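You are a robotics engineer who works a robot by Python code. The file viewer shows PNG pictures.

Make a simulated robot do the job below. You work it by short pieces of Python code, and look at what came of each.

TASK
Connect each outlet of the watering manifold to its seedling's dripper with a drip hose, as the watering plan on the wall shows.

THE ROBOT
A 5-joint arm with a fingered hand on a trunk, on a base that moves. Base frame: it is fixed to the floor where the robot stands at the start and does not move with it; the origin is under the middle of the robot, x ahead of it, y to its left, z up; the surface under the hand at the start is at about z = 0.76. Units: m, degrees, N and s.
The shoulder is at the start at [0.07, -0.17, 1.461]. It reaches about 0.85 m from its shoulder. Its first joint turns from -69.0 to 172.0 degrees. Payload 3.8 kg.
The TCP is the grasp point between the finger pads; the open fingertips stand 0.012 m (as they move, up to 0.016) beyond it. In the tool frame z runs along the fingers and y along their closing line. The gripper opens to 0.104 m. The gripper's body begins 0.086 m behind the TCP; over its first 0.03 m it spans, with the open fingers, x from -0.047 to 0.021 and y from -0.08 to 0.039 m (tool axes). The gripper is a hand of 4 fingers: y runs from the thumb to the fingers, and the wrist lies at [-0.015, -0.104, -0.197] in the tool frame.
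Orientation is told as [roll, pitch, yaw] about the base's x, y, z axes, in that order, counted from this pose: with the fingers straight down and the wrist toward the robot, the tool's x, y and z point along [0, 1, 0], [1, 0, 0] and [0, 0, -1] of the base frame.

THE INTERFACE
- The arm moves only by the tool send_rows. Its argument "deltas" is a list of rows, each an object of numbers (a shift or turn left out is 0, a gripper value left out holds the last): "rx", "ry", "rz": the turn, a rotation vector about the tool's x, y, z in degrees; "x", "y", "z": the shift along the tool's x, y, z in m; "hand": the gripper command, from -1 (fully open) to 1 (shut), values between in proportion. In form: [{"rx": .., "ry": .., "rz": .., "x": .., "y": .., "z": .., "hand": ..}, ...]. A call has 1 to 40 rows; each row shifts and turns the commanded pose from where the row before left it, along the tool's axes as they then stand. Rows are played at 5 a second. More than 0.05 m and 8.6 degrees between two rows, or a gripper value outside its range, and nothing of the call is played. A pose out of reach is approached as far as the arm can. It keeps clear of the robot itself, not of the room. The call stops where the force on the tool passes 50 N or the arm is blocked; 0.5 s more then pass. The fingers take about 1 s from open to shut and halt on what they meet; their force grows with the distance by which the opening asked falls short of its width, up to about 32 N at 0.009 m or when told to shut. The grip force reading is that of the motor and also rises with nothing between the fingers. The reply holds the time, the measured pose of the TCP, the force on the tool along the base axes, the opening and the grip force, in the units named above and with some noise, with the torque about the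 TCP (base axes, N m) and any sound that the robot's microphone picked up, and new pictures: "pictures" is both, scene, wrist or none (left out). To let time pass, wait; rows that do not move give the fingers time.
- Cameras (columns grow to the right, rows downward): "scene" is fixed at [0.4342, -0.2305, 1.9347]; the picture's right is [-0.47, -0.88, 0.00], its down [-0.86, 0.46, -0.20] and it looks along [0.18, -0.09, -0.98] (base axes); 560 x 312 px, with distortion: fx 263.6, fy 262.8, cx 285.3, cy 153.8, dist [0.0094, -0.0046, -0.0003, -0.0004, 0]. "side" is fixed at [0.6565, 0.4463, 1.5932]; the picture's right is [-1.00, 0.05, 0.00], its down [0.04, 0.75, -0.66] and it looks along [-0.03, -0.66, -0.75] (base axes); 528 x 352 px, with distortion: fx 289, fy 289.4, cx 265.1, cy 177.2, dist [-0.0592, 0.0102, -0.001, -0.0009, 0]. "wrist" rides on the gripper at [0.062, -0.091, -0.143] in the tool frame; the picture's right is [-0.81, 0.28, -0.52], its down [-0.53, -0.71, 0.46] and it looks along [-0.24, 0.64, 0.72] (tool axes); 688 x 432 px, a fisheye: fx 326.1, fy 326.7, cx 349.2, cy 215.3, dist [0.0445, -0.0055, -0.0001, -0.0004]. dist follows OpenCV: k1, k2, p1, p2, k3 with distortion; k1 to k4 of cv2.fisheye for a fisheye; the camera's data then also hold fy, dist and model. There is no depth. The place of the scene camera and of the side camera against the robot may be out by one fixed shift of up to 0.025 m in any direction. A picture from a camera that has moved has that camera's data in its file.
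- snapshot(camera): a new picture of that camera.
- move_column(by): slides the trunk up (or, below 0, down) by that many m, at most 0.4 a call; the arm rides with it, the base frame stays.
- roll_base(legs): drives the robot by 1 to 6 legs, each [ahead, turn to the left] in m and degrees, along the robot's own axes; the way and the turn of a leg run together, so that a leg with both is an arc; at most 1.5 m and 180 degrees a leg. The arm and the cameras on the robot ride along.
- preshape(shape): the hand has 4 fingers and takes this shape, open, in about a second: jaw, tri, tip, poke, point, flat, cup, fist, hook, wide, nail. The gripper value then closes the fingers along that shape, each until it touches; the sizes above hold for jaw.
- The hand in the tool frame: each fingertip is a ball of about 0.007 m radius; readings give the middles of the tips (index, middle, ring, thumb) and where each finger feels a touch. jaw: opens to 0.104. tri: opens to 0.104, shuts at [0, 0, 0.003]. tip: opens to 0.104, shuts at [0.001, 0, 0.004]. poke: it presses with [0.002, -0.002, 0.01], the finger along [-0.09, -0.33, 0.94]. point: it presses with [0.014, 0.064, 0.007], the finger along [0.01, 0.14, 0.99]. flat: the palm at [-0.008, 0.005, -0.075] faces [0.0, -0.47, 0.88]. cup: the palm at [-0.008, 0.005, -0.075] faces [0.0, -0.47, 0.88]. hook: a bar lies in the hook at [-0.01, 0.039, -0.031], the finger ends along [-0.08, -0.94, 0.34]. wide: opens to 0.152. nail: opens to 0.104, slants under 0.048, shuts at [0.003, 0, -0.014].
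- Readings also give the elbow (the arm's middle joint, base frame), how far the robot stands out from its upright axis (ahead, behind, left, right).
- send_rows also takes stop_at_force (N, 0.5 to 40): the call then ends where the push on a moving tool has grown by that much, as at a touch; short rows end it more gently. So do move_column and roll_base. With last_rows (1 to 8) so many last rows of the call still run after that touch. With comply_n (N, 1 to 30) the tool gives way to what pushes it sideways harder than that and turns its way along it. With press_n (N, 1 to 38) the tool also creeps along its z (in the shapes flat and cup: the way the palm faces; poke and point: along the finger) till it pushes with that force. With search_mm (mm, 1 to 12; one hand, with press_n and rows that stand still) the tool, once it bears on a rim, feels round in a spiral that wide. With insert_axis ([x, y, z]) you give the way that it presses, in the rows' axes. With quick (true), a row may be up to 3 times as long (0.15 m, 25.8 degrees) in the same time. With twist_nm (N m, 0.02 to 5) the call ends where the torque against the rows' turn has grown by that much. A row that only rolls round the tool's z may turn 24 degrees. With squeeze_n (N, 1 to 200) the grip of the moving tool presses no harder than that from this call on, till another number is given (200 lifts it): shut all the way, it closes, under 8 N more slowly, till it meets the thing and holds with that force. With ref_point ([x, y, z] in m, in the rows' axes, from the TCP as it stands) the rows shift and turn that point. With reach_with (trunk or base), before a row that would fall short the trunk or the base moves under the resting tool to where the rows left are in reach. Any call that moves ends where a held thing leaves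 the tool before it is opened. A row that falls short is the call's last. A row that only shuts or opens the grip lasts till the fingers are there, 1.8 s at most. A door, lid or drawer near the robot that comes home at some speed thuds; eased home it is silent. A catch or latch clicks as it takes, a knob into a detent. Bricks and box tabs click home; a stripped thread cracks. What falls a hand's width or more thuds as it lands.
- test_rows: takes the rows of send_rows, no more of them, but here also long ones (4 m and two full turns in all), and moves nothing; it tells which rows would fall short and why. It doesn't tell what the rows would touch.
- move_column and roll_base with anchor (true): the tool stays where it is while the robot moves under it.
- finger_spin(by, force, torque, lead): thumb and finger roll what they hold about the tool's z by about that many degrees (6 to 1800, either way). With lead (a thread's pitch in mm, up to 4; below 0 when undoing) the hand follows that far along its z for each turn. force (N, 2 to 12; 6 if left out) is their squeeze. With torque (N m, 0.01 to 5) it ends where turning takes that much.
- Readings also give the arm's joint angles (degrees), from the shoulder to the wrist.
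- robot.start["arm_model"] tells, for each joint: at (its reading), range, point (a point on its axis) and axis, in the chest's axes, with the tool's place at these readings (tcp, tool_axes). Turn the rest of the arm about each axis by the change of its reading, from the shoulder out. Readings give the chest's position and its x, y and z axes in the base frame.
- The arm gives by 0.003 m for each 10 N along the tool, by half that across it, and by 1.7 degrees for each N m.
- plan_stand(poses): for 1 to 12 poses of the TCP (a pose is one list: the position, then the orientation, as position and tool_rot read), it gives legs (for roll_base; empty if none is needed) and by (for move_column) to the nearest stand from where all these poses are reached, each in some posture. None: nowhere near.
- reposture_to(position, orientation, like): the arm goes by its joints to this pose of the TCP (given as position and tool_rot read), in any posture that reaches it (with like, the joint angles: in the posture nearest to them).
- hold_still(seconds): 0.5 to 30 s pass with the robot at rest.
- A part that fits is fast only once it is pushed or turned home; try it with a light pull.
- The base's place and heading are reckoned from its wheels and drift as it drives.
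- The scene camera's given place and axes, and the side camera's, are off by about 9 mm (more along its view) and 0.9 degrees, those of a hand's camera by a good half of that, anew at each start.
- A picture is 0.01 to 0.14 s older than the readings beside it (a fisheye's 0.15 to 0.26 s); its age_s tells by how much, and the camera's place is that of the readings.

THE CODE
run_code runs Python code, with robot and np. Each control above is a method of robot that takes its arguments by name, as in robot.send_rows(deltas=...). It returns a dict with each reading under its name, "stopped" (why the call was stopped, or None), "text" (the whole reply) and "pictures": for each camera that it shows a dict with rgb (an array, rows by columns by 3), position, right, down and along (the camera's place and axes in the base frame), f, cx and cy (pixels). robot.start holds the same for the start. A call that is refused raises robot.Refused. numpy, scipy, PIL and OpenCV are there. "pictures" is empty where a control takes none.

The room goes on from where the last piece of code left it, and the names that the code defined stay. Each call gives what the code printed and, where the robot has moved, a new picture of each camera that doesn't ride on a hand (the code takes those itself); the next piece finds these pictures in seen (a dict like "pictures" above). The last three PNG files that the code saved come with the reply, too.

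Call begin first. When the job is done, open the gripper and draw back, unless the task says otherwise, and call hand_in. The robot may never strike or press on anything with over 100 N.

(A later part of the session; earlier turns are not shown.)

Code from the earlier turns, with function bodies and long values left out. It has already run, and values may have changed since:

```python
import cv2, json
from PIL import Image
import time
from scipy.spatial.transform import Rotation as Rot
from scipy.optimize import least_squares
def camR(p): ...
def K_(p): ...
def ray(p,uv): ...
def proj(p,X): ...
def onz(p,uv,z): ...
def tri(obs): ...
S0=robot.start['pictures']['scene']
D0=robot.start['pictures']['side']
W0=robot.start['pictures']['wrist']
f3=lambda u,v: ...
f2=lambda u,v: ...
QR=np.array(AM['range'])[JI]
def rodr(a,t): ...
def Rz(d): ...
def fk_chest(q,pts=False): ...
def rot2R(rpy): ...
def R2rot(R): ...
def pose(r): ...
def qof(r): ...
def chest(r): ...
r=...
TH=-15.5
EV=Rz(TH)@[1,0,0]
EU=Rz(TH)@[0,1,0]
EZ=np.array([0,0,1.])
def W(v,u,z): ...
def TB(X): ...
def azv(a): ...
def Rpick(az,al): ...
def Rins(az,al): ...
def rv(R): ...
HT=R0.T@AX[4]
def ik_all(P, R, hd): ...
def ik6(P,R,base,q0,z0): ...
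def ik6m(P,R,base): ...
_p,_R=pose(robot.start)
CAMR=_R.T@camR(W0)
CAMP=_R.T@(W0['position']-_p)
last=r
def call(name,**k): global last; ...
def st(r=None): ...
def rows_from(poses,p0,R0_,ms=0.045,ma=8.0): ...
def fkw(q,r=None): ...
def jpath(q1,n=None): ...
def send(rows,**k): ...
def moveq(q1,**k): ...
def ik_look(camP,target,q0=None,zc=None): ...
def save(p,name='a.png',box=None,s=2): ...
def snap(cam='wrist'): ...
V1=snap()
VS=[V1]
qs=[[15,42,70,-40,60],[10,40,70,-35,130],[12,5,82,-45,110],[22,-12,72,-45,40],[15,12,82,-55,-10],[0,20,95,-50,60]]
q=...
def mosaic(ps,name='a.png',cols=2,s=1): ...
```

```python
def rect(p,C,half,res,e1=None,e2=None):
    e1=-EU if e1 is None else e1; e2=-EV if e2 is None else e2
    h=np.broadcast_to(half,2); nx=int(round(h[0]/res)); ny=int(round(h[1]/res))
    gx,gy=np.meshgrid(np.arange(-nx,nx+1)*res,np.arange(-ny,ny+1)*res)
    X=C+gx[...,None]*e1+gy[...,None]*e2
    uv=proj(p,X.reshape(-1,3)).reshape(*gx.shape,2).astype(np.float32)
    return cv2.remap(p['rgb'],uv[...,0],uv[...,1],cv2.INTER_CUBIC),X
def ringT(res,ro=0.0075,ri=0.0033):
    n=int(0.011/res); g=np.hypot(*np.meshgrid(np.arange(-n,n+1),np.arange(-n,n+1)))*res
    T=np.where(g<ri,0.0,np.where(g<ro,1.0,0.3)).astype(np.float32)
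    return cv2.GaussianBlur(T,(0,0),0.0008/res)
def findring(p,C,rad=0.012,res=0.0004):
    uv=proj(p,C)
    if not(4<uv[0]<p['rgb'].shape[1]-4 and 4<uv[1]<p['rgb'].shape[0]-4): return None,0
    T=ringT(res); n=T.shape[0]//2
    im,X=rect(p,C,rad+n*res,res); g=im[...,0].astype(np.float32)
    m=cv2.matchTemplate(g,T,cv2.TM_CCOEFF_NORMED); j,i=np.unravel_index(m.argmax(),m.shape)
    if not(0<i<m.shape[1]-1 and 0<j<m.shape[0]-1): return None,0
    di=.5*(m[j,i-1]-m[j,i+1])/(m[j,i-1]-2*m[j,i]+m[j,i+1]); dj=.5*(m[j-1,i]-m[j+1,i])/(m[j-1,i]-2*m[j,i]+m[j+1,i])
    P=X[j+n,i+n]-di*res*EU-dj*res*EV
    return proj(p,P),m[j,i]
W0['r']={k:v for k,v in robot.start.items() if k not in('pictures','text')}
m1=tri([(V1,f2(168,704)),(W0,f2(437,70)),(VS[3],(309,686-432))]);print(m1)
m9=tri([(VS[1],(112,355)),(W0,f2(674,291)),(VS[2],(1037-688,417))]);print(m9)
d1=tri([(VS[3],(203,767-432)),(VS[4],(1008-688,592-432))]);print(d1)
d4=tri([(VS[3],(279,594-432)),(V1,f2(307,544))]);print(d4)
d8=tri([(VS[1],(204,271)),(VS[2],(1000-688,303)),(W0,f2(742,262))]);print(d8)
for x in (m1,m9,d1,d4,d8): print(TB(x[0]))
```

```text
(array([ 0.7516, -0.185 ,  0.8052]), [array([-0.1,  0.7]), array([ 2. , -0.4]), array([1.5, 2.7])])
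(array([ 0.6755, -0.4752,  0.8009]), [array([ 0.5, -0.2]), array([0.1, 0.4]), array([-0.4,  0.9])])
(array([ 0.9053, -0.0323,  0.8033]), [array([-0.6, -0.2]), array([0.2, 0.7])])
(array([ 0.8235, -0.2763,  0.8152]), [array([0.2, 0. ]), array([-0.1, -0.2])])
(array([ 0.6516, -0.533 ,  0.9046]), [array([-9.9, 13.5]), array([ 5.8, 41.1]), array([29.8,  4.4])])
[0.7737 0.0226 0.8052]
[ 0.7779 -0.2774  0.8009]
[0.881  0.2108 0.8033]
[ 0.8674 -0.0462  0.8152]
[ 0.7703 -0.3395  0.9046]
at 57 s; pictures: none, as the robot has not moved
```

```python
SOCK=np.array([W(0.775,0.022-0.0375*i,0.803) for i in range(9)]+[W(0.878,0.21-0.085*i,0.803) for i in range(9)])
def recam(p,cal):
    q=dict(p); R=camR(p); q['position']=p['position']+R@cal[:3]; R=R@Rot.from_rotvec(cal[3:6]).as_matrix()
    q['right'],q['down'],q['along']=R.T; return q
def sockmodel(x):
    o=[]
    for k in (0,1):
        v,u,z,pit,ang=x[5*k:5*k+5]
        o+=[W(v+np.sin(ang)*pit*(i-4),u-np.cos(ang)*pit*(i-4),z) for i in range(9)]
    return np.array(o)
def bundle(views,x0,rad,thr=0.7):
    S=sockmodel(x0[6:]); obs=[]
    for k,p in enumerate(views):
        pc=recam(p,x0[:6])
        for i in range(18):
            uv,sc=findring(pc,S[i],rad)
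            if sc>thr: obs.append((k,i,uv))
    def f(x):
        S=sockmodel(x[6:]); pcs=[recam(p,x[:6]) for p in views]
        return np.r_[np.concatenate([proj(pcs[k],S[i])-uv for k,i,uv in obs]),x[:3]/0.005*.5,x[3:6]/0.009*.5]
    s=least_squares(f,x0,loss='soft_l1',f_scale=0.5,x_scale=0.01)
    res=s.fun[:-6].reshape(-1,2)
    for k in range(len(views)):
        m=[j for j,o in enumerate(obs) if o[0]==k]; print(k,[obs[j][1] for j in m],res[m].mean(0),res[m].std(0))
    return s.x
XB=np.r_[np.zeros(6),0.775,-0.128,0.803,0.0375,0,0.878,-0.13,0.803,0.085,0]
XB=bundle(VS+[W0],XB,0.014);print(XB)
XB=bundle(VS+[W0],XB,0.005);print(XB)
CAL=XB[:6];SOCK=sockmodel(XB[6:])
a=rect(recam(V1,CAL),SOCK[3],0.03,0.0002)[0];b=rect(recam(VS[3],CAL),SOCK[1],0.03,0.0002)[0]
c=rect(recam(VS[4],CAL),onz(recam(VS[4],CAL),(958-688,790-432),0.767),0.03,0.0002)[0];d=rect(recam(VS[3],CAL),onz(recam(VS[3],CAL),(528,527-432),0.767),0.03,0.0002)[0]
mosaic([a,b,c,d],cols=4)
```

```text
0 [0, 1, 2, 3, 4, 5, 6, 10, 11, 12, 13, 14] [-0.014   0.0123] [0.0879 0.0888]
1 [6, 7, 8, 14, 15, 16, 17] [-0.1337 -0.0853] [0.3387 0.201 ]
2 [8, 15, 16, 17] [ 0.72  -0.312] [0.0691 0.1586]
3 [0, 1, 2, 3, 4, 5, 6, 7, 8, 9, 10, 11, 12, 13, 14] [-0.1668 -0.009 ] [0.1248 0.1425]
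4 [6, 7, 8, 9, 10, 13, 14, 15, 16] [0.1172 0.2711] [0.2678 0.1595]
5 [0, 1, 2, 3, 4, 5, 6, 7, 8, 11, 12, 13, 14, 15] [ 0.0609 -0.0357] [0.1482 0.2622]
[ 0.0012  0.002   0.0022  0.0007  0.0016  0.0076  0.777  -0.1288  0.8026  0.0377  0.0006  0.8792 -0.1286  0.8028  0.0842 -0.0004]
0 [0, 1, 2, 3, 4, 5, 6, 10, 11, 12, 13, 14] [-0.0139  0.0116] [0.088 0.089]
1 [6, 7, 8, 14, 15, 16, 17] [-0.1348 -0.0857] [0.3388 0.204 ]
2 [8, 15, 16, 17] [ 0.7208 -0.3105] [0.0702 0.1595]
3 [0, 1, 2, 3, 4, 5, 6, 7, 8, 9, 10, 11, 12, 13, 14] [-0.1667 -0.0094] [0.1263 0.1426]
4 [6, 7, 8, 9, 10, 13, 14, 15, 16] [0.1164 0.2708] [0.2656 0.1559]
5 [0, 1, 2, 3, 4, 5, 6, 7, 8, 11, 12, 13, 14, 15] [ 0.0612 -0.0353] [0.1489 0.2611]
[ 0.0012  0.002   0.0022  0.0007  0.0016  0.0076  0.777  -0.1288  0.8026  0.0377  0.0006  0.8792 -0.1286  0.8028  0.0842 -0.0004]
at 57 s; pictures: a.png
```

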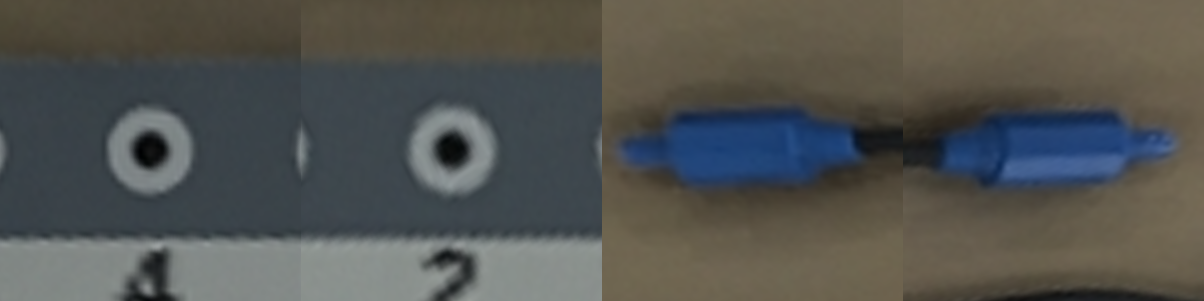

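```python
def wsnap():
    return recam(snap('wrist'),CAL)
def blobs(p,amin=6):
    im=p['rgb'].astype(float); b=im[...,2]-0.5*(im[...,0]*1.4+im[...,1]*0.6)
    m=((b>30)&(im[...,2]>1.7*im[...,0])).astype(np.uint8)
    n,l,s,c=cv2.connectedComponentsWithStats(m)
    return [(c[i],s[i,4]) for i in range(1,n) if s[i,4]>=amin]
def calfix(p,off):
    cal=np.zeros(6); cal[:3]=camR(p).T@off
    for rad in (0.018,0.008):
        pc=recam(p,cal); obs=[(i,*findring(pc,SOCK[i],rad,0.0008)) for i in range(18)]
        obs=[o for o in obs if o[2]>0.5]
        s=least_squares(lambda x:np.r_[np.concatenate([proj(recam(p,x),SOCK[i])-uv for i,uv,_ in obs]),x[:3]/0.015*.2,x[3:]/0.015*.2],cal,loss='soft_l1',f_scale=0.3,x_scale=0.01)
        cal=s.x; print(len(obs),cal,s.fun[:-6].std())
    return cal
offS=SOCK[0]-onz(S0,f3(726,426),0.803); offD=SOCK[0]-onz(D0,f3(680,568),0.803); print(offS,offD)
CS=calfix(S0,offS);CD=calfix(D0,offD)
Sc=recam(S0,CS);Dc=recam(D0,CD)
for n,a,b in [('tabFL',(511,719),(931,990)),('tabBL',(462,336),(343,845)),('plugA',(761,475),(751,573)),('plugB',(1000,577),(958,431)),('plugC',(550,695),(917,905)),('led',(958,861),(1209,749)),('basefront',(848,718),(1030,808)),('baseL',(752,770),(1014,850)),('baseR',(940,745),(1098,724))]:
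    X,e=tri([(Sc,f3(*a)),(Dc,f3(*b))]);print(n,X,TB(X),e)
print('front edge',TB(onz(Dc,[f3(931,990),f3(1004,305)],0.76)),'table2 edge',TB(onz(Sc,[f3(1250,620),f3(1360,930),f3(1150,250)],0.76)))
print('sofa',TB(onz(Sc,[f3(330,490),f3(372,880)],0.0)),TB(onz(Sc,[f3(330,490),f3(372,880)],0.45)))
print('rug',TB(onz(Dc,[f3(1040,560),f3(1050,320),f3(1340,605)],0.0)))
print('base',onz(Sc,[f3(848,718),f3(752,770),f3(722,885),f3(940,745),f3(992,860)],0.2))
print('label top',TB(tri([(recam(VS[3],CAL),(148,773-432)),(recam(VS[4],CAL),(966-688,547-432))])[0]))
pp=seen['scene'] if False else S0
L=sorted([TB(onz(Sc,c,0.767)) for c,a in blobs(S0) if c[0]<400 and c[1]>125],key=lambda x:-x[0])
print(np.array(L))
```

```text
[-0.0232  0.0095 -0.0004] [-0.0059  0.0144 -0.0004]
18 [ 0.007   0.0113  0.0183 -0.0093 -0.006  -0.0078] 0.06564671323469273
18 [ 0.0072  0.0116  0.0184 -0.009  -0.0062 -0.0078] 0.0608689168103772
18 [ 0.0074  0.0068  0.0022 -0.0048 -0.0019  0.0039] 0.08605048002537473
18 [ 0.0078  0.0068  0.0022 -0.0049 -0.0022  0.004 ] 0.07849192583939289
tabFL [0.5254 0.2667 0.7571] [0.435  0.3974 0.7571] [array([0. , 0.4]), array([-0.6, -0.2])]
tabBL [1.0825 0.1106 0.7591] [1.0136 0.3959 0.7591] [array([0.2, 0.3]), array([-0.5, -0.1])]
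plugA [ 0.6728 -0.1991  0.7719] [ 0.7015 -0.012   0.7719] [array([-0., -0.]), array([0.1, 0. ])]
plugB [ 0.3803 -0.4356  0.7712] [ 0.4829 -0.3182  0.7712] [array([-0. , -0.1]), array([0.1, 0. ])]
plugC [0.5292 0.1984 0.7747] [0.457  0.3326 0.7747] [array([0. , 0.1]), array([-0.2, -0. ])]
led [-0.0763 -0.1829  0.2606] [-0.0247 -0.1966  0.2606] [array([0. , 0.1]), array([-0.1, -0. ])]
basefront [ 0.2496 -0.1132  0.2357] [ 0.2708 -0.0424  0.2357] [array([0.1, 1.1]), array([-1.4, -0.3])]
baseL [0.3113 0.046  0.4598] [0.2877 0.1275 0.4598] [array([-0.9, -6.7]), array([8.6, 1.4])]
baseR [ 0.1127 -0.2495  0.2562] [ 0.1753 -0.2103  0.2562] [array([0.2, 2.7]), array([-3. , -0.7])]
front edge [[ 0.4337  0.3982  0.76  ]
 [ 0.4371 -0.6567  0.76  ]] table2 edge [[ 0.3483 -0.6531  0.76  ]
 [-0.0689 -0.6715  0.76  ]
 [ 0.9263 -0.674   0.76  ]]
sofa [[1.0444 1.0926 0.    ]
 [0.1366 1.0771 0.    ]] [[0.9096 0.8096 0.45  ]
 [0.2152 0.7977 0.45  ]]
rug [[ 0.228  -0.7822  0.    ]
 [ 0.2292 -1.7688  0.    ]
 [-0.4637 -0.7936  0.    ]]
base [[ 0.2523 -0.1133  0.2   ]
 [ 0.2532  0.1084  0.2   ]
 [ 0.0857  0.2576  0.2   ]
 [ 0.1167 -0.2565  0.2   ]
 [-0.1243 -0.2425  0.2   ]]
label top [0.92   0.2519 0.8593]
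[[ 0.7083 -0.4894  0.767 ]
 [ 0.7044 -0.0112  0.767 ]
 [ 0.6567 -0.2106  0.767 ]
 [ 0.6372  0.2704  0.767 ]
 [ 0.6243  0.141   0.767 ]
 [ 0.6242 -0.3373  0.767 ]
 [ 0.5954 -0.5966  0.767 ]
 [ 0.5874 -0.1202  0.767 ]
 [ 0.5661 -0.4168  0.767 ]
 [ 0.5661  0.0613  0.767 ]
 [ 0.5326 -0.1801  0.767 ]
 [ 0.5174  0.2974  0.767 ]
 [ 0.5042 -0.024   0.767 ]
 [ 0.4867  0.1594  0.767 ]
 [ 0.4834 -0.3201  0.767 ]
 [ 0.4575 -0.1441  0.767 ]
 [ 0.4574  0.3355  0.767 ]]
at 57 s; pictures: none, as the robot has not moved
```

```python
call('move_column',by=0.09)
def ikp(P,q0,w=0.0003):
    s=least_squares(lambda q:np.r_[fkw(q)[0]-P,(q-q0)*w*.1],q0,bounds=(QR[:,0]+3,QR[:,1]-3)); return s.x
# want tool at about 0.22 m below scene camera
tgt=Sc['position']+0.22*Sc['along']+np.array([0.08,0,0])
q=ikp(tgt,np.array([60,10,100,-60,90.])); print(q,fkw(q), [TB(p).round(2) for p,R in jpath(q)][::4])
moveq([15,5,90,-45,60]);moveq(q);st()
call('send_rows',deltas=[{'hand':0.72}]+[{}]*2)
ims=[];HV=[]
for q7 in (90,0,-90):
    qq=qof(last);qq[4]=q7;moveq(qq);st();p=recam(snap('scene'),CS);HV.append(p)
    P,R=pose(last); uv=proj(p,P+R@[0,-0.02,-0.06]).astype(int)
    im=cv2.resize(p['rgb'],None,fx=3,fy=3,interpolation=cv2.INTER_CUBIC)
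    o=(proj(p,P)*3+1).astype(int)
    for k,cn in enumerate([(255,0,0),(0,255,0),(0,0,255)]): cv2.line(im,tuple(o),tuple((proj(p,P+R[:,k]*0.02)*3+1).astype(int)),cn,1)
    ims.append(np.array(Image.fromarray(im).crop((uv[0]*3-260,uv[1]*3-330,uv[0]*3+260,uv[1]*3+330))))
mosaic([(255*(i/255.)**0.6).astype(np.uint8) for i in ims],cols=3)
```

```text
[ 53.6019  27.4573 130.922  -63.9971  90.1059] (array([ 0.5417, -0.252 ,  1.6984]), array([[-0.4249,  0.2015,  0.8826],
       [ 0.4226, -0.818 ,  0.3902],
       [ 0.8006,  0.5387,  0.2624]])) [array([0.67, 0.14, 1.05]), array([0.75, 0.05, 1.25]), array([ 0.74, -0.02,  1.46]), array([ 0.65, -0.08,  1.63])]
t 65.1 P [ 0.5881 -0.1009  1.6974] q [ 53.1  28.1 131.2 -63.8  90.5] zc 1.4593 base [-0.0005, -0.0005, 0.1] F [-0.6, -0.7, 0.8] w 0.0281 g 0.1
t 67.8 P [ 0.5883 -0.0972  1.6977] q [ 53.3  27.3 131.1 -63.9  89.8] zc 1.4593 base [-0.0005, -0.0005, 0.1] F [-0.4, -0.3, -0.6] w 0.0155 g 0.0
t 72.9 P [ 0.6137 -0.1306  1.6614] q [ 53.1  27.  131.  -63.6  -0.6] zc 1.4593 base [-0.0005, -0.0005, 0.1] F [-0.5, 1.0, -0.6] w 0.0161 g 0.1
t 78.0 P [ 0.597 -0.172  1.69 ] q [ 52.7  27.2 131.  -63.1 -89.8] zc 1.4593 base [-0.0005, -0.0005, 0.1] F [-0.3, 0.0, 0.5] w 0.0161 g 0.1
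at 78 s; pictures: scene, side, a.png
```

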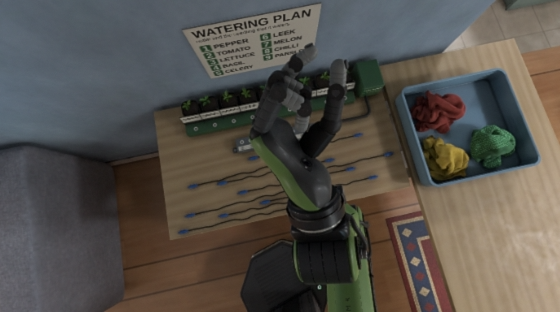

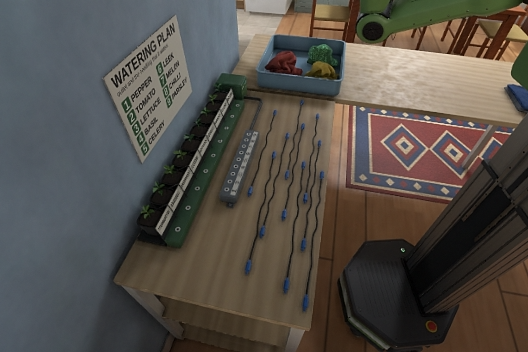

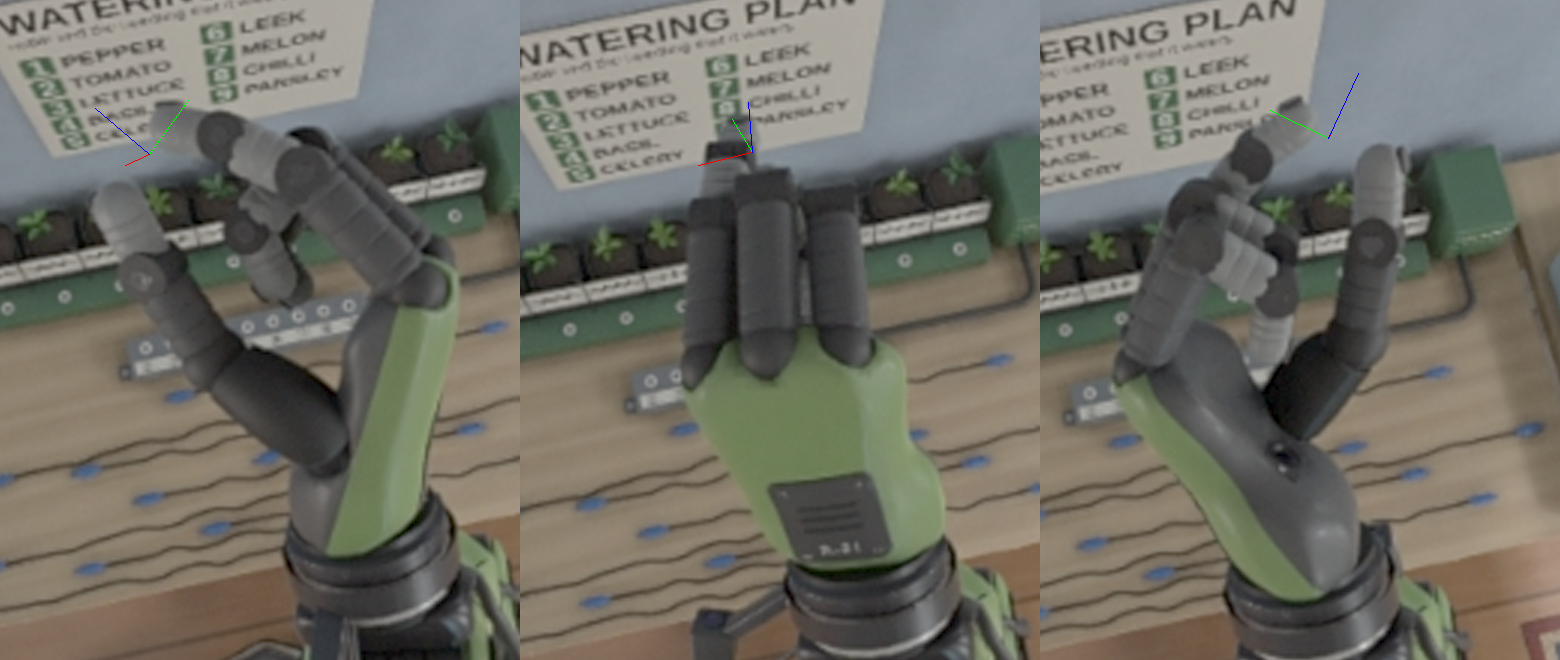

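```python
_,_,P0=fk_chest([0,0,0,0,0],True); pz,Rz0=fk_chest([0,0,0,0,0])
SH=np.array([0.07,-0.1692,0.0]); EL=P0[2]-SH; FA=P0[3]-P0[2]
WR_T=Rz0.T@(P0[3]-pz); print(WR_T,HT,EL,FA)
L1=np.hypot(EL[0],EL[2]);L2=np.hypot(FA[0],FA[2]); A1=np.arctan2(EL[0],-EL[2]);A2=np.arctan2(FA[0],-FA[2])
def ikv(Pw,Rw,cx,cy,cz,hd):
    # vectorised. Pw (...,3), Rw (...,3,3) in table frame; chest at cx,cy,cz heading hd(deg). returns q(...,5), out-of-plane angle, ok
    c,s=np.cos(np.radians(hd)),np.sin(np.radians(hd))
    loc=lambda X:np.broadcast_arrays(c*X[0]+s*X[1],-s*X[0]+c*X[1],X[2])
    w=Pw+Rw@WR_T; w=loc((w[...,0]-cx,w[...,1]-cy,w[...,2]-cz)); wx,wy,wz=w[0]-SH[0],w[1]-SH[1],w[2]
    h=Rw@HT; h=np.stack(loc((h[...,0],h[...,1],h[...,2])),-1); tx=Rw[...,0]; tx=np.stack(loc((tx[...,0],tx[...,1],tx[...,2])),-1)
    D2=wx**2+wy**2+wz**2; ce=(D2-L1**2-L2**2)/(2*L1*L2); ok=np.abs(ce)<1
    q4=np.arccos(np.clip(ce,-1,1))+A1-A2
    a=EL[0]+L2*np.sin(A2+q4); b=-EL[2]+L2*np.cos(A2+q4)
    s2=-wy/b; ok=ok&(np.abs(s2)<1); q2=np.arcsin(np.clip(s2,-1,1))
    q1=np.arctan2(wx,-wz)-np.arctan2(a,b*np.cos(q2))
    c1,s1,c2=np.cos(q1),np.sin(q1),np.cos(q2);s2=np.sin(q2)
    ea=np.stack([c1,0*c1,s1],-1); eb=np.stack([s1*c2,-s2,-c1*c2],-1); n=np.stack([s1*s2,c2,-c1*s2],-1)
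    e=np.degrees(np.arcsin(np.clip((n*h).sum(-1),-1,1)))
    ph=np.arctan2((ea*h).sum(-1),(eb*h).sum(-1)); q6=ph-q4
    m=np.cos(ph)[...,None]*ea-np.sin(ph)[...,None]*eb
    q7=np.arctan2((tx*m).sum(-1),(tx*n).sum(-1))
    q=np.degrees(np.stack([q1,q2,q4,q6,q7],-1))
    return q,e,ok
for q in ([15,25,82,-45,60],[-30,70,100,10,-120]):
    p,R=fk_chest(q); print(ikv(p,R,0,0,0,0))
RT=np.stack([EV,EU,EZ],1)
def okq(q): return (q[...,0]>-55)&(q[...,0]<110)&(q[...,1]>-2)&(q[...,1]<80)&(q[...,2]>32)&(q[...,2]<130)&(np.abs(q[...,3])<100)&(np.abs(q[...,4])<160)
UB=np.arange(-0.7,0.9,0.02)[:,None,None];HD=np.arange(-80,100,4.)[None,:,None];ZC=np.arange(0.98,1.46,0.01)[None,None,:]
for al in (48,-42):
  for v in (0.46,0.6,0.7):
    for az in (np.arange(30,151,15)*np.sign(al)):
        q,e,ok=ikv(np.array([v,0,0.775]),RT.T@Rpick(az,al),0.09,UB,ZC,HD); g=ok&okq(q)&(np.abs(e)<1)
        if g.any(): iu=np.where(g.any((1,2)))[0]; ih=np.where(g.any((0,2)))[0]; print(al,v,az,'ub-u',UB[iu[[0,-1]],0,0],'hd',HD[0,ih[[0,-1]],0],g.any(2).sum())
```

```text
[-0.0151 -0.1044 -0.1973] [0.0001 0.6018 0.7986] [ 0.0296 -0.     -0.3395] [-0.0297 -0.0001 -0.2835]
(array([ 15.0036,  25.0053,  82.0012, -45.0069,  59.9911]), np.float64(-0.0065011674582490025), np.True_)
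(array([ -30.0558,   70.0746,  100.0291,    9.9785, -119.962 ]), np.float64(-0.07145429953046006), np.True_)
48 0.46 30 ub-u [0.26 0.72] hd [-20.   8.] 63
48 0.46 45 ub-u [0.14 0.66] hd [-8. 12.] 84
48 0.46 60 ub-u [0.06 0.6 ] hd [-4. 20.] 103
48 0.46 75 ub-u [-0.02  0.6 ] hd [ 0. 32.] 129
48 0.46 90 ub-u [-0.16  0.52] hd [ 4. 44.] 164
48 0.46 105 ub-u [-0.7  0.5] hd [16. 96.] 215
48 0.46 120 ub-u [-0.7   0.28] hd [32. 96.] 168
48 0.46 135 ub-u [-0.5   0.16] hd [60. 96.] 150
48 0.46 150 ub-u [-0.46  0.08] hd [60. 96.] 92
48 0.6 30 ub-u [0.26 0.68] hd [-20.  20.] 77
48 0.6 45 ub-u [0.16 0.64] hd [-4. 24.] 79
48 0.6 60 ub-u [-0.44  0.56] hd [ 8. 96.] 99
48 0.6 75 ub-u [-0.6   0.52] hd [16. 96.] 153
48 0.6 90 ub-u [-0.7   0.46] hd [20. 96.] 267
48 0.6 105 ub-u [-0.7   0.42] hd [24. 96.] 268
48 0.6 120 ub-u [-0.5   0.34] hd [32. 96.] 194
48 0.6 135 ub-u [-0.48  0.26] hd [48. 96.] 157
48 0.6 150 ub-u [-0.44  0.06] hd [60. 96.] 80
48 0.7 30 ub-u [-0.1   0.62] hd [-20.  96.] 124
48 0.7 45 ub-u [-0.48  0.56] hd [-4. 96.] 143
48 0.7 60 ub-u [-0.56  0.5 ] hd [12. 96.] 210
48 0.7 75 ub-u [-0.64  0.46] hd [24. 96.] 250
48 0.7 90 ub-u [-0.7  0.4] hd [32. 96.] 268
48 0.7 105 ub-u [-0.48  0.3 ] hd [36. 96.] 145
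48 0.7 120 ub-u [-0.48  0.26] hd [44. 96.] 124
48 0.7 135 ub-u [-0.42  0.22] hd [52. 96.] 60
48 0.7 150 ub-u [-0.4   0.16] hd [60. 96.] 33
-42 0.46 -30 ub-u [0.1  0.64] hd [-8. 20.] 118
-42 0.46 -45 ub-u [0.18 0.74] hd [-8. 12.] 94
-42 0.46 -60 ub-u [0.32 0.78] hd [-12.   8.] 66
-42 0.46 -75 ub-u [0.42 0.82] hd [-32.   8.] 55
-42 0.46 -90 ub-u [0.5  0.82] hd [-44.  12.] 89
-42 0.46 -105 ub-u [0.04 0.84] hd [-36.  96.] 139
-42 0.46 -120 ub-u [-0.12  0.86] hd [-12.  92.] 337
-42 0.46 -135 ub-u [0.08 0.86] hd [-4. 72.] 194
-42 0.46 -150 ub-u [-0.02  0.8 ] hd [ 4. 68.] 97
-42 0.6 -30 ub-u [-0.36  0.62] hd [ 8. 96.] 103
-42 0.6 -45 ub-u [0.18 0.7 ] hd [ 0. 20.] 72
-42 0.6 -60 ub-u [0.3  0.74] hd [-16.  20.] 67
-42 0.6 -75 ub-u [-0.08  0.76] hd [-32.  96.] 99
-42 0.6 -90 ub-u [-0.12  0.76] hd [-36.  96.] 204
-42 0.6 -105 ub-u [-0.18  0.8 ] hd [-8. 96.] 413
-42 0.6 -120 ub-u [-0.14  0.78] hd [ 4. 88.] 225
-42 0.6 -135 ub-u [0.02 0.74] hd [16. 72.] 105
-42 0.6 -150 ub-u [0.1 0.7] hd [20. 60.] 46
-42 0.7 -30 ub-u [-0.5   0.56] hd [16. 96.] 215
-42 0.7 -45 ub-u [-0.42  0.6 ] hd [ 0. 96.] 173
-42 0.7 -60 ub-u [-0.34  0.68] hd [-16.  96.] 198
-42 0.7 -75 ub-u [-0.28  0.68] hd [-32.  96.] 262
-42 0.7 -90 ub-u [-0.24  0.7 ] hd [-12.  96.] 409
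-42 0.7 -105 ub-u [-0.24  0.72] hd [ 8. 96.] 269
-42 0.7 -120 ub-u [-0.1   0.68] hd [20. 84.] 136
-42 0.7 -135 ub-u [0.08 0.62] hd [28. 68.] 55
-42 0.7 -150 ub-u [0.2  0.56] hd [36. 56.] 17
at 78 s; pictures: none, as the robot has not moved
```

```python
UB1=np.arange(-0.7,0.9,0.01)[:,None];ZC1=np.arange(0.98,1.46,0.005)[None,:]
def show(P,R,vb,hd):
    q,e,ok=ikv(np.array(P),RT.T@R,vb,UB1,ZC1,hd); g=ok&okq(q)&(np.abs(e)<0.5)
    if not g.any(): return '-'
    iu,iz=np.where(g); a,b=iu.argmin(),iu.argmax()
    return f"ub {UB1[iu[a],0]:.2f}..{UB1[iu[b],0]:.2f} z {ZC1[0,iz[a]]:.2f}..{ZC1[0,iz[b]]:.2f} q {q[iu[a],iz[a]].round().astype(int)} {q[iu[b],iz[b]].round().astype(int)}"
for hd in (90,):
  for al in (48,-42):
    for v in (0.46,0.6,0.7):
      for az in (np.arange(60,136,15)*np.sign(al)): print(hd,'pick',al,v,az,show([v,0,0.775],Rpick(az,al),0.08,hd))
    for v in (0.777,0.879):
      for ph in (-40,-20,0,20,40): print(hd,'ins',al,v,ph,show([v,0,0.825],Rins(ph-46*np.sign(al),al),0.08,hd))
```

```text
90 pick 48 0.46 60 -
90 pick 48 0.46 75 -
90 pick 48 0.46 90 -
90 pick 48 0.46 105 ub -0.66..-0.45 z 0.98..1.10 q [ 34  27  98 -85  84] [-20  53 129 -73 126]
90 pick 48 0.46 120 ub -0.54..-0.45 z 1.37..1.10 q [  5  22  57 -12  83] [-36  80 126 -51 147]
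90 pick 48 0.46 135 ub -0.45..-0.15 z 1.14..1.46 q [-35  74 115 -28 132] [-32  25  43  41  83]
90 pick 48 0.6 60 ub -0.38..-0.37 z 1.12..1.12 q [ -18   57  119 -100  154] [-21  58 120 -99 157]
90 pick 48 0.6 75 ub -0.54..-0.39 z 0.99..1.15 q [ 19  47 106 -98 115] [-29  64 117 -80 157]
90 pick 48 0.6 90 ub -0.65..-0.42 z 0.99..1.15 q [ 36  38  83 -78  94] [-34  73 113 -62 158]
90 pick 48 0.6 105 ub -0.59..-0.45 z 1.32..1.15 q [ 23  29  35 -12  90] [-34  75 105 -42 151]
90 pick 48 0.6 120 ub -0.45..-0.28 z 1.18..1.43 q [-33  72  94 -19 138] [-15  34  35  28  99]
90 pick 48 0.6 135 ub -0.43..-0.12 z 1.19..1.38 q [-35  73  85   2 131] [-34  39  32  54  98]
90 pick 48 0.7 60 ub -0.52..-0.36 z 0.98..1.20 q [ 25  52  91 -97 119] [-23  58  96 -73 159]
90 pick 48 0.7 75 ub -0.60..-0.38 z 0.98..1.20 q [ 36  46  76 -80 103] [-30  65  95 -57 159]
90 pick 48 0.7 90 ub -0.70..-0.41 z 0.98..1.18 q [ 58  38  43 -56  80] [-34  72  91 -40 157]
90 pick 48 0.7 105 ub -0.44..-0.34 z 1.16..1.38 q [-37  79  85 -22 156] [ -8  41  34  14 111]
90 pick 48 0.7 120 ub -0.43..-0.24 z 1.17..1.35 q [-34  76  74   1 143] [-24  47  35  35 113]
90 pick 48 0.7 135 ub -0.41..-0.18 z 1.15..1.29 q [-35  78  65  23 137] [-35  54  34  53 112]
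90 ins 48 0.777 -40 ub -0.24..0.02 z 1.22..1.42 q [  8  55  60 -98  45] [-16  44  33 -56  66]
90 ins 48 0.777 -20 ub -0.32..0.06 z 1.14..1.36 q [ 10  59  76 -99  30] [-55  55  71 -56  84]
90 ins 48 0.777 0 ub -0.40..-0.12 z 1.07..1.30 q [ 19  60  81 -91  13] [-53  69  87 -62  77]
90 ins 48 0.777 20 ub -0.50..-0.27 z 0.98..1.25 q [ 40  53  74 -81 -15] [-45  78  90 -55  64]
90 ins 48 0.777 40 ub -0.62..-0.37 z 1.06..1.21 q [ 54  42  40 -47 -35] [-34  78  86 -38  46]
90 ins 48 0.879 -40 ub -0.22..-0.19 z 0.98..1.18 q [  30   74   52 -100   18] [ 18  62  36 -79  34]
90 ins 48 0.879 -20 ub -0.30..0.19 z 0.98..1.31 q [ 32  70  59 -92   8] [-54  55  35 -20  84]
90 ins 48 0.879 0 ub -0.38..-0.06 z 1.08..1.29 q [ 28  61  56 -71   5] [-54  69  64 -38  78]
90 ins 48 0.879 20 ub -0.48..-0.23 z 1.05..1.24 q [ 46  55  44 -54 -20] [-45  78  68 -33  64]
90 ins 48 0.879 40 ub -0.32..-0.28 z 1.21..1.32 q [-34  77  63 -15  45] [-11  57  39   0  16]
90 pick -42 0.46 -60 -
90 pick -42 0.46 -75 -
90 pick -42 0.46 -90 -
90 pick -42 0.46 -105 ub 0.12..0.16 z 1.36..1.36 q [ -50   25   96 -100   99] [-55  25  95 -94 101]
90 pick -42 0.46 -120 ub -0.08..-0.06 z 1.45..1.46 q [ -5  20  49 -99  94] [ -7  20  49 -97  95]
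90 pick -42 0.46 -135 -
90 pick -42 0.6 -60 -
90 pick -42 0.6 -75 ub -0.03..0.01 z 1.28..1.28 q [-47  47 106 -99  82] [-55  49 107 -96  88]
90 pick -42 0.6 -90 ub -0.05..0.15 z 1.34..1.36 q [-29  38  85 -99  79] [-54  37  83 -77  94]
90 pick -42 0.6 -105 ub -0.10..0.12 z 1.38..1.46 q [ -9  34  60 -99  78] [-23  29  38 -66  86]
90 pick -42 0.6 -120 -
90 pick -42 0.6 -135 -
90 pick -42 0.7 -60 ub -0.28..-0.05 z 1.17..1.28 q [ -10   55   93 -100   45] [-54  59  96 -78  81]
90 pick -42 0.7 -75 ub -0.21..0.08 z 1.24..1.33 q [-12  51  82 -99  56] [-54  49  80 -69  87]
90 pick -42 0.7 -90 ub -0.18..0.33 z 1.28..1.34 q [ -5  46  66 -99  61] [-54  37  40 -35  94]
90 pick -42 0.7 -105 ub -0.17..-0.10 z 1.30..1.36 q [  7  44  45 -98  64] [  3  41  35 -84  68]
90 pick -42 0.7 -120 -
90 pick -42 0.7 -135 -
90 ins -42 0.777 -40 -
90 ins -42 0.777 -20 ub -0.37..0.02 z 1.17..1.37 q [  8  54  76 -99 153] [ -54   51   72  -55 -159]
90 ins -42 0.777 0 ub -0.47..-0.33 z 1.04..1.28 q [ 24  57  80 -95 128] [-14  54  76 -70 159]
90 ins -42 0.777 20 ub -0.56..-0.34 z 1.03..1.28 q [ 37  52  67 -76 107] [-25  61  78 -49 158]
90 ins -42 0.777 40 ub -0.43..-0.37 z 1.36..1.25 q [  9  44  34 -10 115] [-33  70  75 -28 158]
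90 ins -42 0.879 -40 ub -0.29..-0.25 z 1.13..1.23 q [ 22  60  49 -95 152] [ 16  55  39 -82 159]
90 ins -42 0.879 -20 ub -0.37..0.16 z 1.08..1.32 q [ 24  61  57 -89 138] [ -53   51   35  -18 -160]
90 ins -42 0.879 0 ub -0.45..-0.22 z 0.98..1.33 q [ 40  62  58 -82 113] [-15  54  46 -39 160]
90 ins -42 0.879 20 ub -0.53..-0.24 z 1.07..1.30 q [ 49  54  34 -50  97] [-27  61  50 -21 160]
90 ins -42 0.879 40 ub -0.30..-0.24 z 1.23..1.30 q [-34  72  51  -3 160] [-22  60  32  10 143]
at 78 s; pictures: none, as the robot has not moved
```

```python
ORG=np.zeros(3); SOCKT=TB(SOCK)
def W(v,u=None,z=None):
    if u is None: return ORG+np.array(v)@RT.T
    return ORG+v*EV+u*EU+z*EZ
def TB(X): return (np.array(X)-ORG)@RT
def setframe(o,th):
    global ORG,TH,EV,EU,RT,SOCK
    ORG=np.array([o[0],o[1],0.]);TH=th;EV=Rz(TH)@[1,0,0];EU=Rz(TH)@[0,1,0];RT=np.stack([EV,EU,EZ],1);SOCK=W(SOCKT)
PROF=np.array([0.013,0.023,0.003,0.0072,-0.024,0.005,0.0036])
def sdf(s,r,pr):
    hb,ln,rn,rb,lr,r1,r2=pr
    def box(a,b,R):
        dx=np.abs(s-(a+b)/2)-(b-a)/2; dy=r-R
        return np.minimum(np.maximum(dx,dy),0)+np.hypot(np.maximum(dx,0),np.maximum(dy,0))
    return np.minimum(np.minimum(box(-hb,hb,rb),box(0,ln,rn)),box(lr,0,r1+(r2-r1)*np.clip((s+hb)/(lr+hb),0,1)))
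def blueness(rgb):
    im=rgb.astype(float); return (im[...,2]-im[...,0])/(im[...,2]+im[...,0]+25)
def pixset(p,C,rad=0.034):
    c=proj(p,C); n=int(rad*p['f']/np.linalg.norm(C-p['position'])*1.15)+2; H,Wd=p['rgb'].shape[:2]
    gx,gy=np.meshgrid(np.arange(max(0,int(c[0])-n),min(Wd,int(c[0])+n+1)),np.arange(max(0,int(c[1])-n),min(H,int(c[1])+n+1)))
    return gx.ravel(),gy.ravel()
def raysd(o,d,C,a,pr,N=41):
    t0=d@(C-o); t=t0[:,None]+np.linspace(-0.026,0.026,N)[None]
    X=o-C+d[:,None,:]*t[...,None]; s=X@a; r=np.sqrt(np.maximum((X**2).sum(-1)-s**2,0))
    return sdf(s,r,pr).min(1)
def prep(p,C,a,bg='table',marg=0.007):
    gx,gy=pixset(p,C); d=ray(p,np.c_[gx,gy]); k=raysd(p['position'],d,C,a,PROF,15)<marg
    gx,gy,d=gx[k],gy[k],d[k]; px=p['rgb'][gy,gx].astype(float); b=blueness(px)
    y=np.clip((b+0.12)/0.54,0,1) if bg=='table' else np.clip((b-0.1)/0.3,0,1)
    return p['position'],d,y,np.linalg.norm(C-p['position'])/p['f'],b
def fitres(D,C,a,pr,soft=0.7):
    o,d,y,px,b=D; m=1/(1+np.exp(np.clip(raysd(o,d,C,a,pr)/(soft*px),-30,30)))
    w=np.where((b>-0.08)&(b<0.12)&(m>y),0.15,1)
    return (m-y)*w
def dirv(az,el=0): return np.array([np.cos(np.radians(el))*np.cos(np.radians(az+TH)),np.cos(np.radians(el))*np.sin(np.radians(az+TH)),np.sin(np.radians(el))])
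def fitplug(ps,v,u,az,z=None,freez=False):
    z=ZP if z is None else z; x=np.array([v*1000,u*1000,az,z*1000,0.])
    n=5 if freez else 3
    for marg,soft in ((0.014,3),(0.008,1.5),(0.004,0.6)):
        Ds=[prep(p,W(x[0]/1e3,x[1]/1e3,x[3]/1e3),dirv(x[2],x[4]),marg=marg) for p in ps]
        def f(y):
            y=np.r_[y,x[n:]]; return np.concatenate([fitres(D,W(y[0]/1e3,y[1]/1e3,y[3]/1e3),dirv(y[2],y[4]),PROF,soft) for D in Ds if len(D[2])])
        x0=x[:n].copy(); s=least_squares(lambda d:f(x0+d-100),np.full(n,100.),diff_step=5e-4,max_nfev=20); x[:n]=x0+s.x-100
    return np.array([x[0]/1e3,x[1]/1e3,x[2],x[3]/1e3,x[4]]),np.sqrt(np.mean(s.fun**2))
def outline(p,C,a,s=4,half=60,im=None):
    c=proj(p,C); x0,y0=int(c[0])-half,int(c[1])-half
    im=np.array(Image.fromarray(p['rgb']).crop((x0,y0,x0+2*half,y0+2*half)).resize((2*half*s,)*2,Image.BICUBIC))
    gx,gy=np.meshgrid(np.arange(0,2*half*s,2),np.arange(0,2*half*s,2)); uv=np.c_[(gx.ravel()+.5)/s-.5+x0,(gy.ravel()+.5)/s-.5+y0]
    m=raysd(p['position'],ray(p,uv),C,a,PROF,25).reshape(gx.shape)<0
    cs,_=cv2.findContours(m.astype(np.uint8),cv2.RETR_EXTERNAL,cv2.CHAIN_APPROX_NONE)
    im=(255*(im/255.)**0.75).astype(np.uint8)
    for cc in cs:
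        for pt in cc[::2,0]: im[pt[1]*2,pt[0]*2]=(255,255,0)
    return im
ZP=0.77
VC=[recam(p,CAL) for p in VS+[W0]]
print(blueness(VC[4]['rgb'][358,262:280]), blueness(VC[4]['rgb'][345:372,270]))
out=[]
for ks,g in (((3,5),(0.657,-0.211,-90)),((4,5),(0.637,0.27,90)),((1,2),(0.708,-0.489,-90))):
    x,e=fitplug([VC[k] for k in ks],*g,freez=True); print(x,e)
    out+=[outline(VC[k],W(x[0],x[1],x[3]),dirv(x[2],x[4]),4,32) for k in ks]
mosaic(out,cols=6)
```

```text
[0.5263 0.5325 0.5549 0.5417 0.5263 0.5202 0.5115 0.5087 0.5115 0.5115 0.5298 0.5269 0.5305 0.5333 0.5389 0.484  0.4706 0.4855] [-0.1235 -0.1227 -0.129  -0.1118 -0.0516  0.0724  0.2791  0.4403  0.4901  0.4852  0.4971  0.5058  0.5235  0.5115  0.4972  0.5     0.4804  0.4593  0.3841
  0.2132  0.0224 -0.0876 -0.1277 -0.1267 -0.1258 -0.1317 -0.1371]
[  0.6559  -0.2111 -87.1574   0.7718  -1.6175] 0.07198329078731602
[ 0.6376  0.2686 89.9278  0.7726 -6.2613] 0.060288698487733675
[  0.7085  -0.4895 -89.0167   0.7686  -0.7637] 0.12317902169805371
at 78 s; pictures: a.png
```

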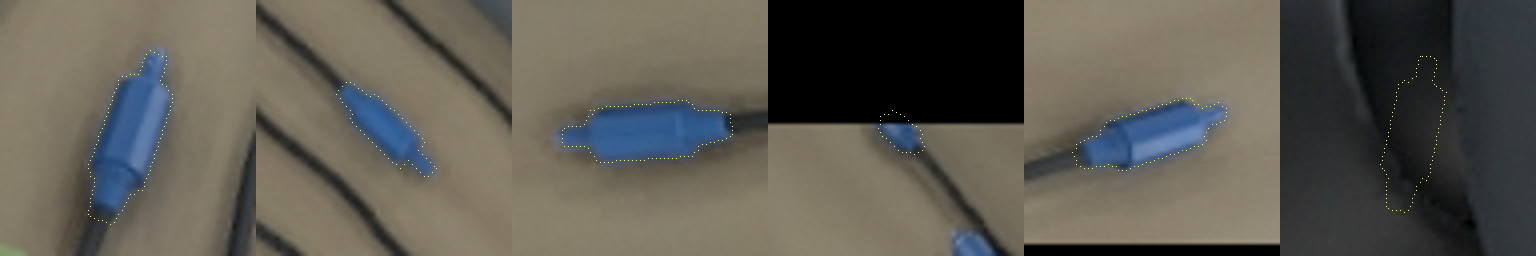

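```python
ZP=0.772; PROF=np.array([0.013,0.0245,0.003,0.0072,-0.0225,0.005,0.0036])
def handpts(op=0.005):
    ch=[[((0,.014+op,.004),.007),((.003,.020+op,-.010),.008),((.008,.025+op*.6,-.033),.009),((.013,.022,-.076),.011)],
        [((0,-.014-op,.003),.007),((0,-.025-op,-.017),.009),((0,-.033-op*.5,-.048),.011),((-.003,-.032,-.085),.016)],
        [((-.009,-.003,-.047),.007),((-.01,.003,-.028),.008),((-.011,.028,-.03),.009),((-.011,.025,-.078),.01)],
        [((-.026,-.007,-.055),.007),((-.028,-.001,-.037),.008),((-.031,.022,-.038),.009),((-.035,.018,-.082),.01)],
        [((-.033,.012,-.09),.014),((-.03,-.05,-.13),.017)],[((.01,.012,-.088),.014),((0,-.05,-.13),.017)],
        [((-.015,-.068,-.15),.033),((-.015,-.104,-.197),.045)],[((.02,-.085,-.17),.008),((.064,-.096,-.15),.016)]]
    P=[];r=[]
    for c in ch:
        for (a,ra),(b,rb) in zip(c[:-1],c[1:]):
            for s in np.linspace(0,1,5): P.append(np.array(a)*(1-s)+np.array(b)*s); r.append(ra*(1-s)+rb*s)
    return np.array(P),np.array(r)
HP,HR=handpts()
filled=[]
def boxd(X,lo,hi): d=np.maximum(np.array(lo)-X,X-np.array(hi)); return np.linalg.norm(np.maximum(d,0),axis=-1)+np.minimum(d.max(-1),0)
def clear(Pt,Rt,skip=None):
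    X=Pt+HP@Rt.T; hard=[boxd(X,(0.917,-0.51,0),(1.1,0.255,0.862)),boxd(X,(0.935,-0.51,0),(1.1,0.255,0.92)),boxd(X,(0.86,-0.63,0),(1.1,-0.515,0.88)),boxd(X,(0.3,-1.2,0),(0.92,-0.68,0.88))]; soft=[np.full(len(X),.1)]
    for i in filled:
        if i==skip: continue
        s=SOCKT[i]; dh=np.hypot(X[:,0]-s[0],X[:,1]-s[1])
        hard.append(np.hypot(dh,np.maximum(X[:,2]-0.833,0))-0.0072); soft.append(np.hypot(dh,np.maximum(X[:,2]-0.865,0))-0.003)
    return (np.min(hard,0)-HR).min(),(np.min(soft,0)-HR).min()
TIPC=np.array([0,0,0.0035])
def qcost(q): return (np.maximum(0,q[...,1]-68)/8)**2+(np.maximum(0,8-q[...,1])/8)**2+(np.maximum(0,50-q[...,2])/12)**2+(np.maximum(0,q[...,2]-115)/10)**2+(np.maximum(0,np.abs(q[...,3])-80)/12)**2+(np.maximum(0,np.abs(q[...,4])-140)/12)**2+(np.maximum(0,-35-q[...,0])/12)**2
GV,GU,GH=np.meshgrid(np.arange(-0.06,0.101,0.04),np.arange(-0.30,0.42,0.03),np.arange(-40,95,4.),indexing='ij')
GZ=np.arange(1.0,1.385,0.02)
def feas(Pt,Rt,gv=None,gu=None,gh=None):
    gv,gu,gh=(GV,GU,GH) if gv is None else (np.asarray(gv),np.asarray(gu),np.asarray(gh))
    q,e,ok=ikv(np.array(Pt),Rt,gv[...,None],gu[...,None],GZ,gh[...,None]); ok=ok&okq(q)
    cr=(e[...,:-1]*e[...,1:]<=0)&ok[...,:-1]&ok[...,1:]
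    c=np.where(cr,qcost(q[...,:-1,:])+0.15/(np.abs(np.diff(e,axis=-1))+0.05)*.5,np.inf)
    return c.min(-1),GZ[c.argmin(-1)]+0.01
def pickcost(v,u,az,sg,g=(None,)*3,als=None):
    cs=[];zs=[];als=als or ((48,45,52) if sg>0 else (-43,-40,-47))
    for k,al in enumerate(als):
        c,z=feas([v,u,ZP+0.003],RT.T@Rpick(az,al),*g); cs.append(c+0.4*(k>0)); zs.append(z)
    cs=np.array(cs); return cs.min(0),np.array(als)[cs.argmin(0)],np.take_along_axis(np.array(zs),cs.argmin(0)[None],0)[0]
def phicost(i,al,ph):
    Rt=RT.T@Rins(ph-46*np.sign(al),al); Pt=SOCKT[i]+[0,0,0.013]-Rt@TIPC; h,s=clear(Pt,Rt,i)
    return (np.inf if h<0.001 else (max(0,0.008-h)/0.004)**2+(max(0,0.005-s)/0.012)**2),Pt,Rt,h,s
def inscost(i,al,g=(None,)*3,phs=None):
    phs=np.arange(-48,61,6) if phs is None else phs; cs=[];zs=[]
    for ph in phs:
        c0,Pt,Rt,h,s=phicost(i,al,ph); c,z=feas(Pt,Rt,*g); cs.append(c+c0+(ph/60)**2); zs.append(z)
    cs=np.array(cs); return cs.min(0),np.array(phs)[cs.argmin(0)],np.take_along_axis(np.array(zs),cs.argmin(0)[None],0)[0]
def basenow():
    b=last['robot x, y, heading']; t=TB([b[0],b[1],0]); return np.array([t[0],t[1],b[2]-TH])
def planbase(plug,sg,i,n=4):
    cp,al,zp=pickcost(*plug,sg); ci,ph,zi=inscost(i,48 if sg>0 else -43)
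    b=basenow(); mv=np.hypot(GV-b[0],GU-b[1])*1.0
    c=cp+ci+mv; o=np.argsort(c.ravel())[:n]; print('same stand: feasible',np.isfinite(c).sum())
    for k in o:
        k=np.unravel_index(k,c.shape); print(f'  base {GV[k]:.2f} {GU[k]:.2f} {GH[k]:.0f} cost {cp[k]:.2f} {ci[k]:.2f} al {al[k]} z {zp[k]:.2f} ph {ph[k]} z {zi[k]:.2f}')
    c2=cp.min(2)+ci.min(2)+mv[...,0]; k=np.unravel_index(c2.argmin(),c2.shape); a=k+(cp[k].argmin(),); b_=k+(ci[k].argmin(),)
    print(f'  turn: base {GV[a]:.2f} {GU[a]:.2f} hd {GH[a]:.0f}->{GH[b_]:.0f} cost {cp[a]:.2f} {ci[b_]:.2f} al {al[a]} z {zp[a]:.2f} ph {ph[b_]} z {zi[b_]:.2f}')
    k=np.unravel_index(o[0],c.shape); return np.array([GV[k],GU[k],GH[k]]),al[k],ph[k]
t=time.time()
planbase((0.704,-0.011,90),1,8);planbase((0.708,-0.489,-90),-1,15)
for pl,i in (((0.587,-0.12,90),5),((0.457,0.335,90),0),((0.5,-0.024,90),2),((0.637,0.27,90),7)): planbase(pl,1,i,1)
for pl,i in (((0.595,-0.597,-90),17),((0.457,-0.144,-90),11),((0.5,-0.3,-90),9),((0.657,-0.21,-90),14)): planbase(pl,-1,i,1)
print(time.time()-t)
```

```text
same stand: feasible 309
  base -0.02 0.03 56 cost 0.02 0.16 al 48 z 1.23 ph -18 z 1.27
  base -0.02 -0.00 60 cost 0.02 0.19 al 48 z 1.25 ph -24 z 1.29
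  base -0.02 -0.09 64 cost 0.02 0.12 al 48 z 1.23 ph -18 z 1.29
  base -0.06 -0.09 68 cost 0.02 0.11 al 48 z 1.23 ph -12 z 1.27
  turn: base -0.02 0.03 hd 56->48 cost 0.02 0.05 al 48 z 1.23 ph 6 z 1.27
same stand: feasible 525
  base 0.06 -0.03 28 cost 0.03 0.15 al -43 z 1.19 ph -18 z 1.25
  base 0.06 -0.09 36 cost 0.02 0.11 al -43 z 1.21 ph -12 z 1.29
  base 0.06 -0.09 28 cost 0.03 0.11 al -43 z 1.17 ph -12 z 1.27
  base 0.06 -0.12 40 cost 0.02 0.09 al -43 z 1.23 ph -12 z 1.27
  turn: base 0.06 -0.09 hd 40->28 cost 0.02 0.11 al -43 z 1.23 ph -12 z 1.27
same stand: feasible 445
  base 0.02 -0.00 48 cost 0.03 0.05 al 48 z 1.35 ph -6 z 1.23
  turn: base -0.02 -0.00 hd 52->48 cost 0.02 0.05 al 48 z 1.35 ph -6 z 1.25
same stand: feasible 238
  base -0.06 -0.06 80 cost 0.03 0.03 al 48 z 1.15 ph 0 z 1.29
  turn: base -0.06 -0.06 hd 80->76 cost 0.03 0.03 al 48 z 1.15 ph 0 z 1.27
same stand: feasible 498
  base -0.02 -0.00 48 cost 0.05 0.04 al 48 z 1.37 ph 0 z 1.21
  turn: base -0.02 -0.00 hd 44->56 cost 0.05 0.04 al 48 z 1.31 ph 0 z 1.23
same stand: feasible 371
  base 0.02 -0.15 60 cost 0.12 0.07 al 48 z 1.23 ph -12 z 1.25
  turn: base 0.02 -0.03 hd 72->40 cost 0.09 0.06 al 48 z 1.25 ph -6 z 1.25
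same stand: feasible 153
  base 0.10 -0.03 12 cost 0.04 0.46 al -43 z 1.19 ph -36 z 1.07
  turn: base 0.06 -0.06 hd 12->24 cost 0.03 0.41 al -43 z 1.17 ph -36 z 1.15
same stand: feasible 25
  base 0.06 0.39 0 cost 0.44 0.67 al -47 z 1.17 ph -18 z 1.07
  turn: base 0.06 0.39 hd -8->16 cost 0.03 0.24 al -43 z 1.13 ph -24 z 1.17
same stand: feasible 10
  base 0.06 0.39 8 cost 0.19 0.22 al -43 z 1.21 ph -6 z 1.13
  turn: base -0.02 0.12 hd 16->60 cost 0.02 0.06 al -43 z 1.13 ph -6 z 1.19
same stand: feasible 268
  base 0.06 0.09 44 cost 0.04 0.34 al -43 z 1.23 ph -30 z 1.27
  turn: base 0.02 -0.06 hd 68->36 cost 0.02 0.09 al -43 z 1.31 ph -12 z 1.23
8.294732570648193
at 78 s; pictures: none, as the robot has not moved
```

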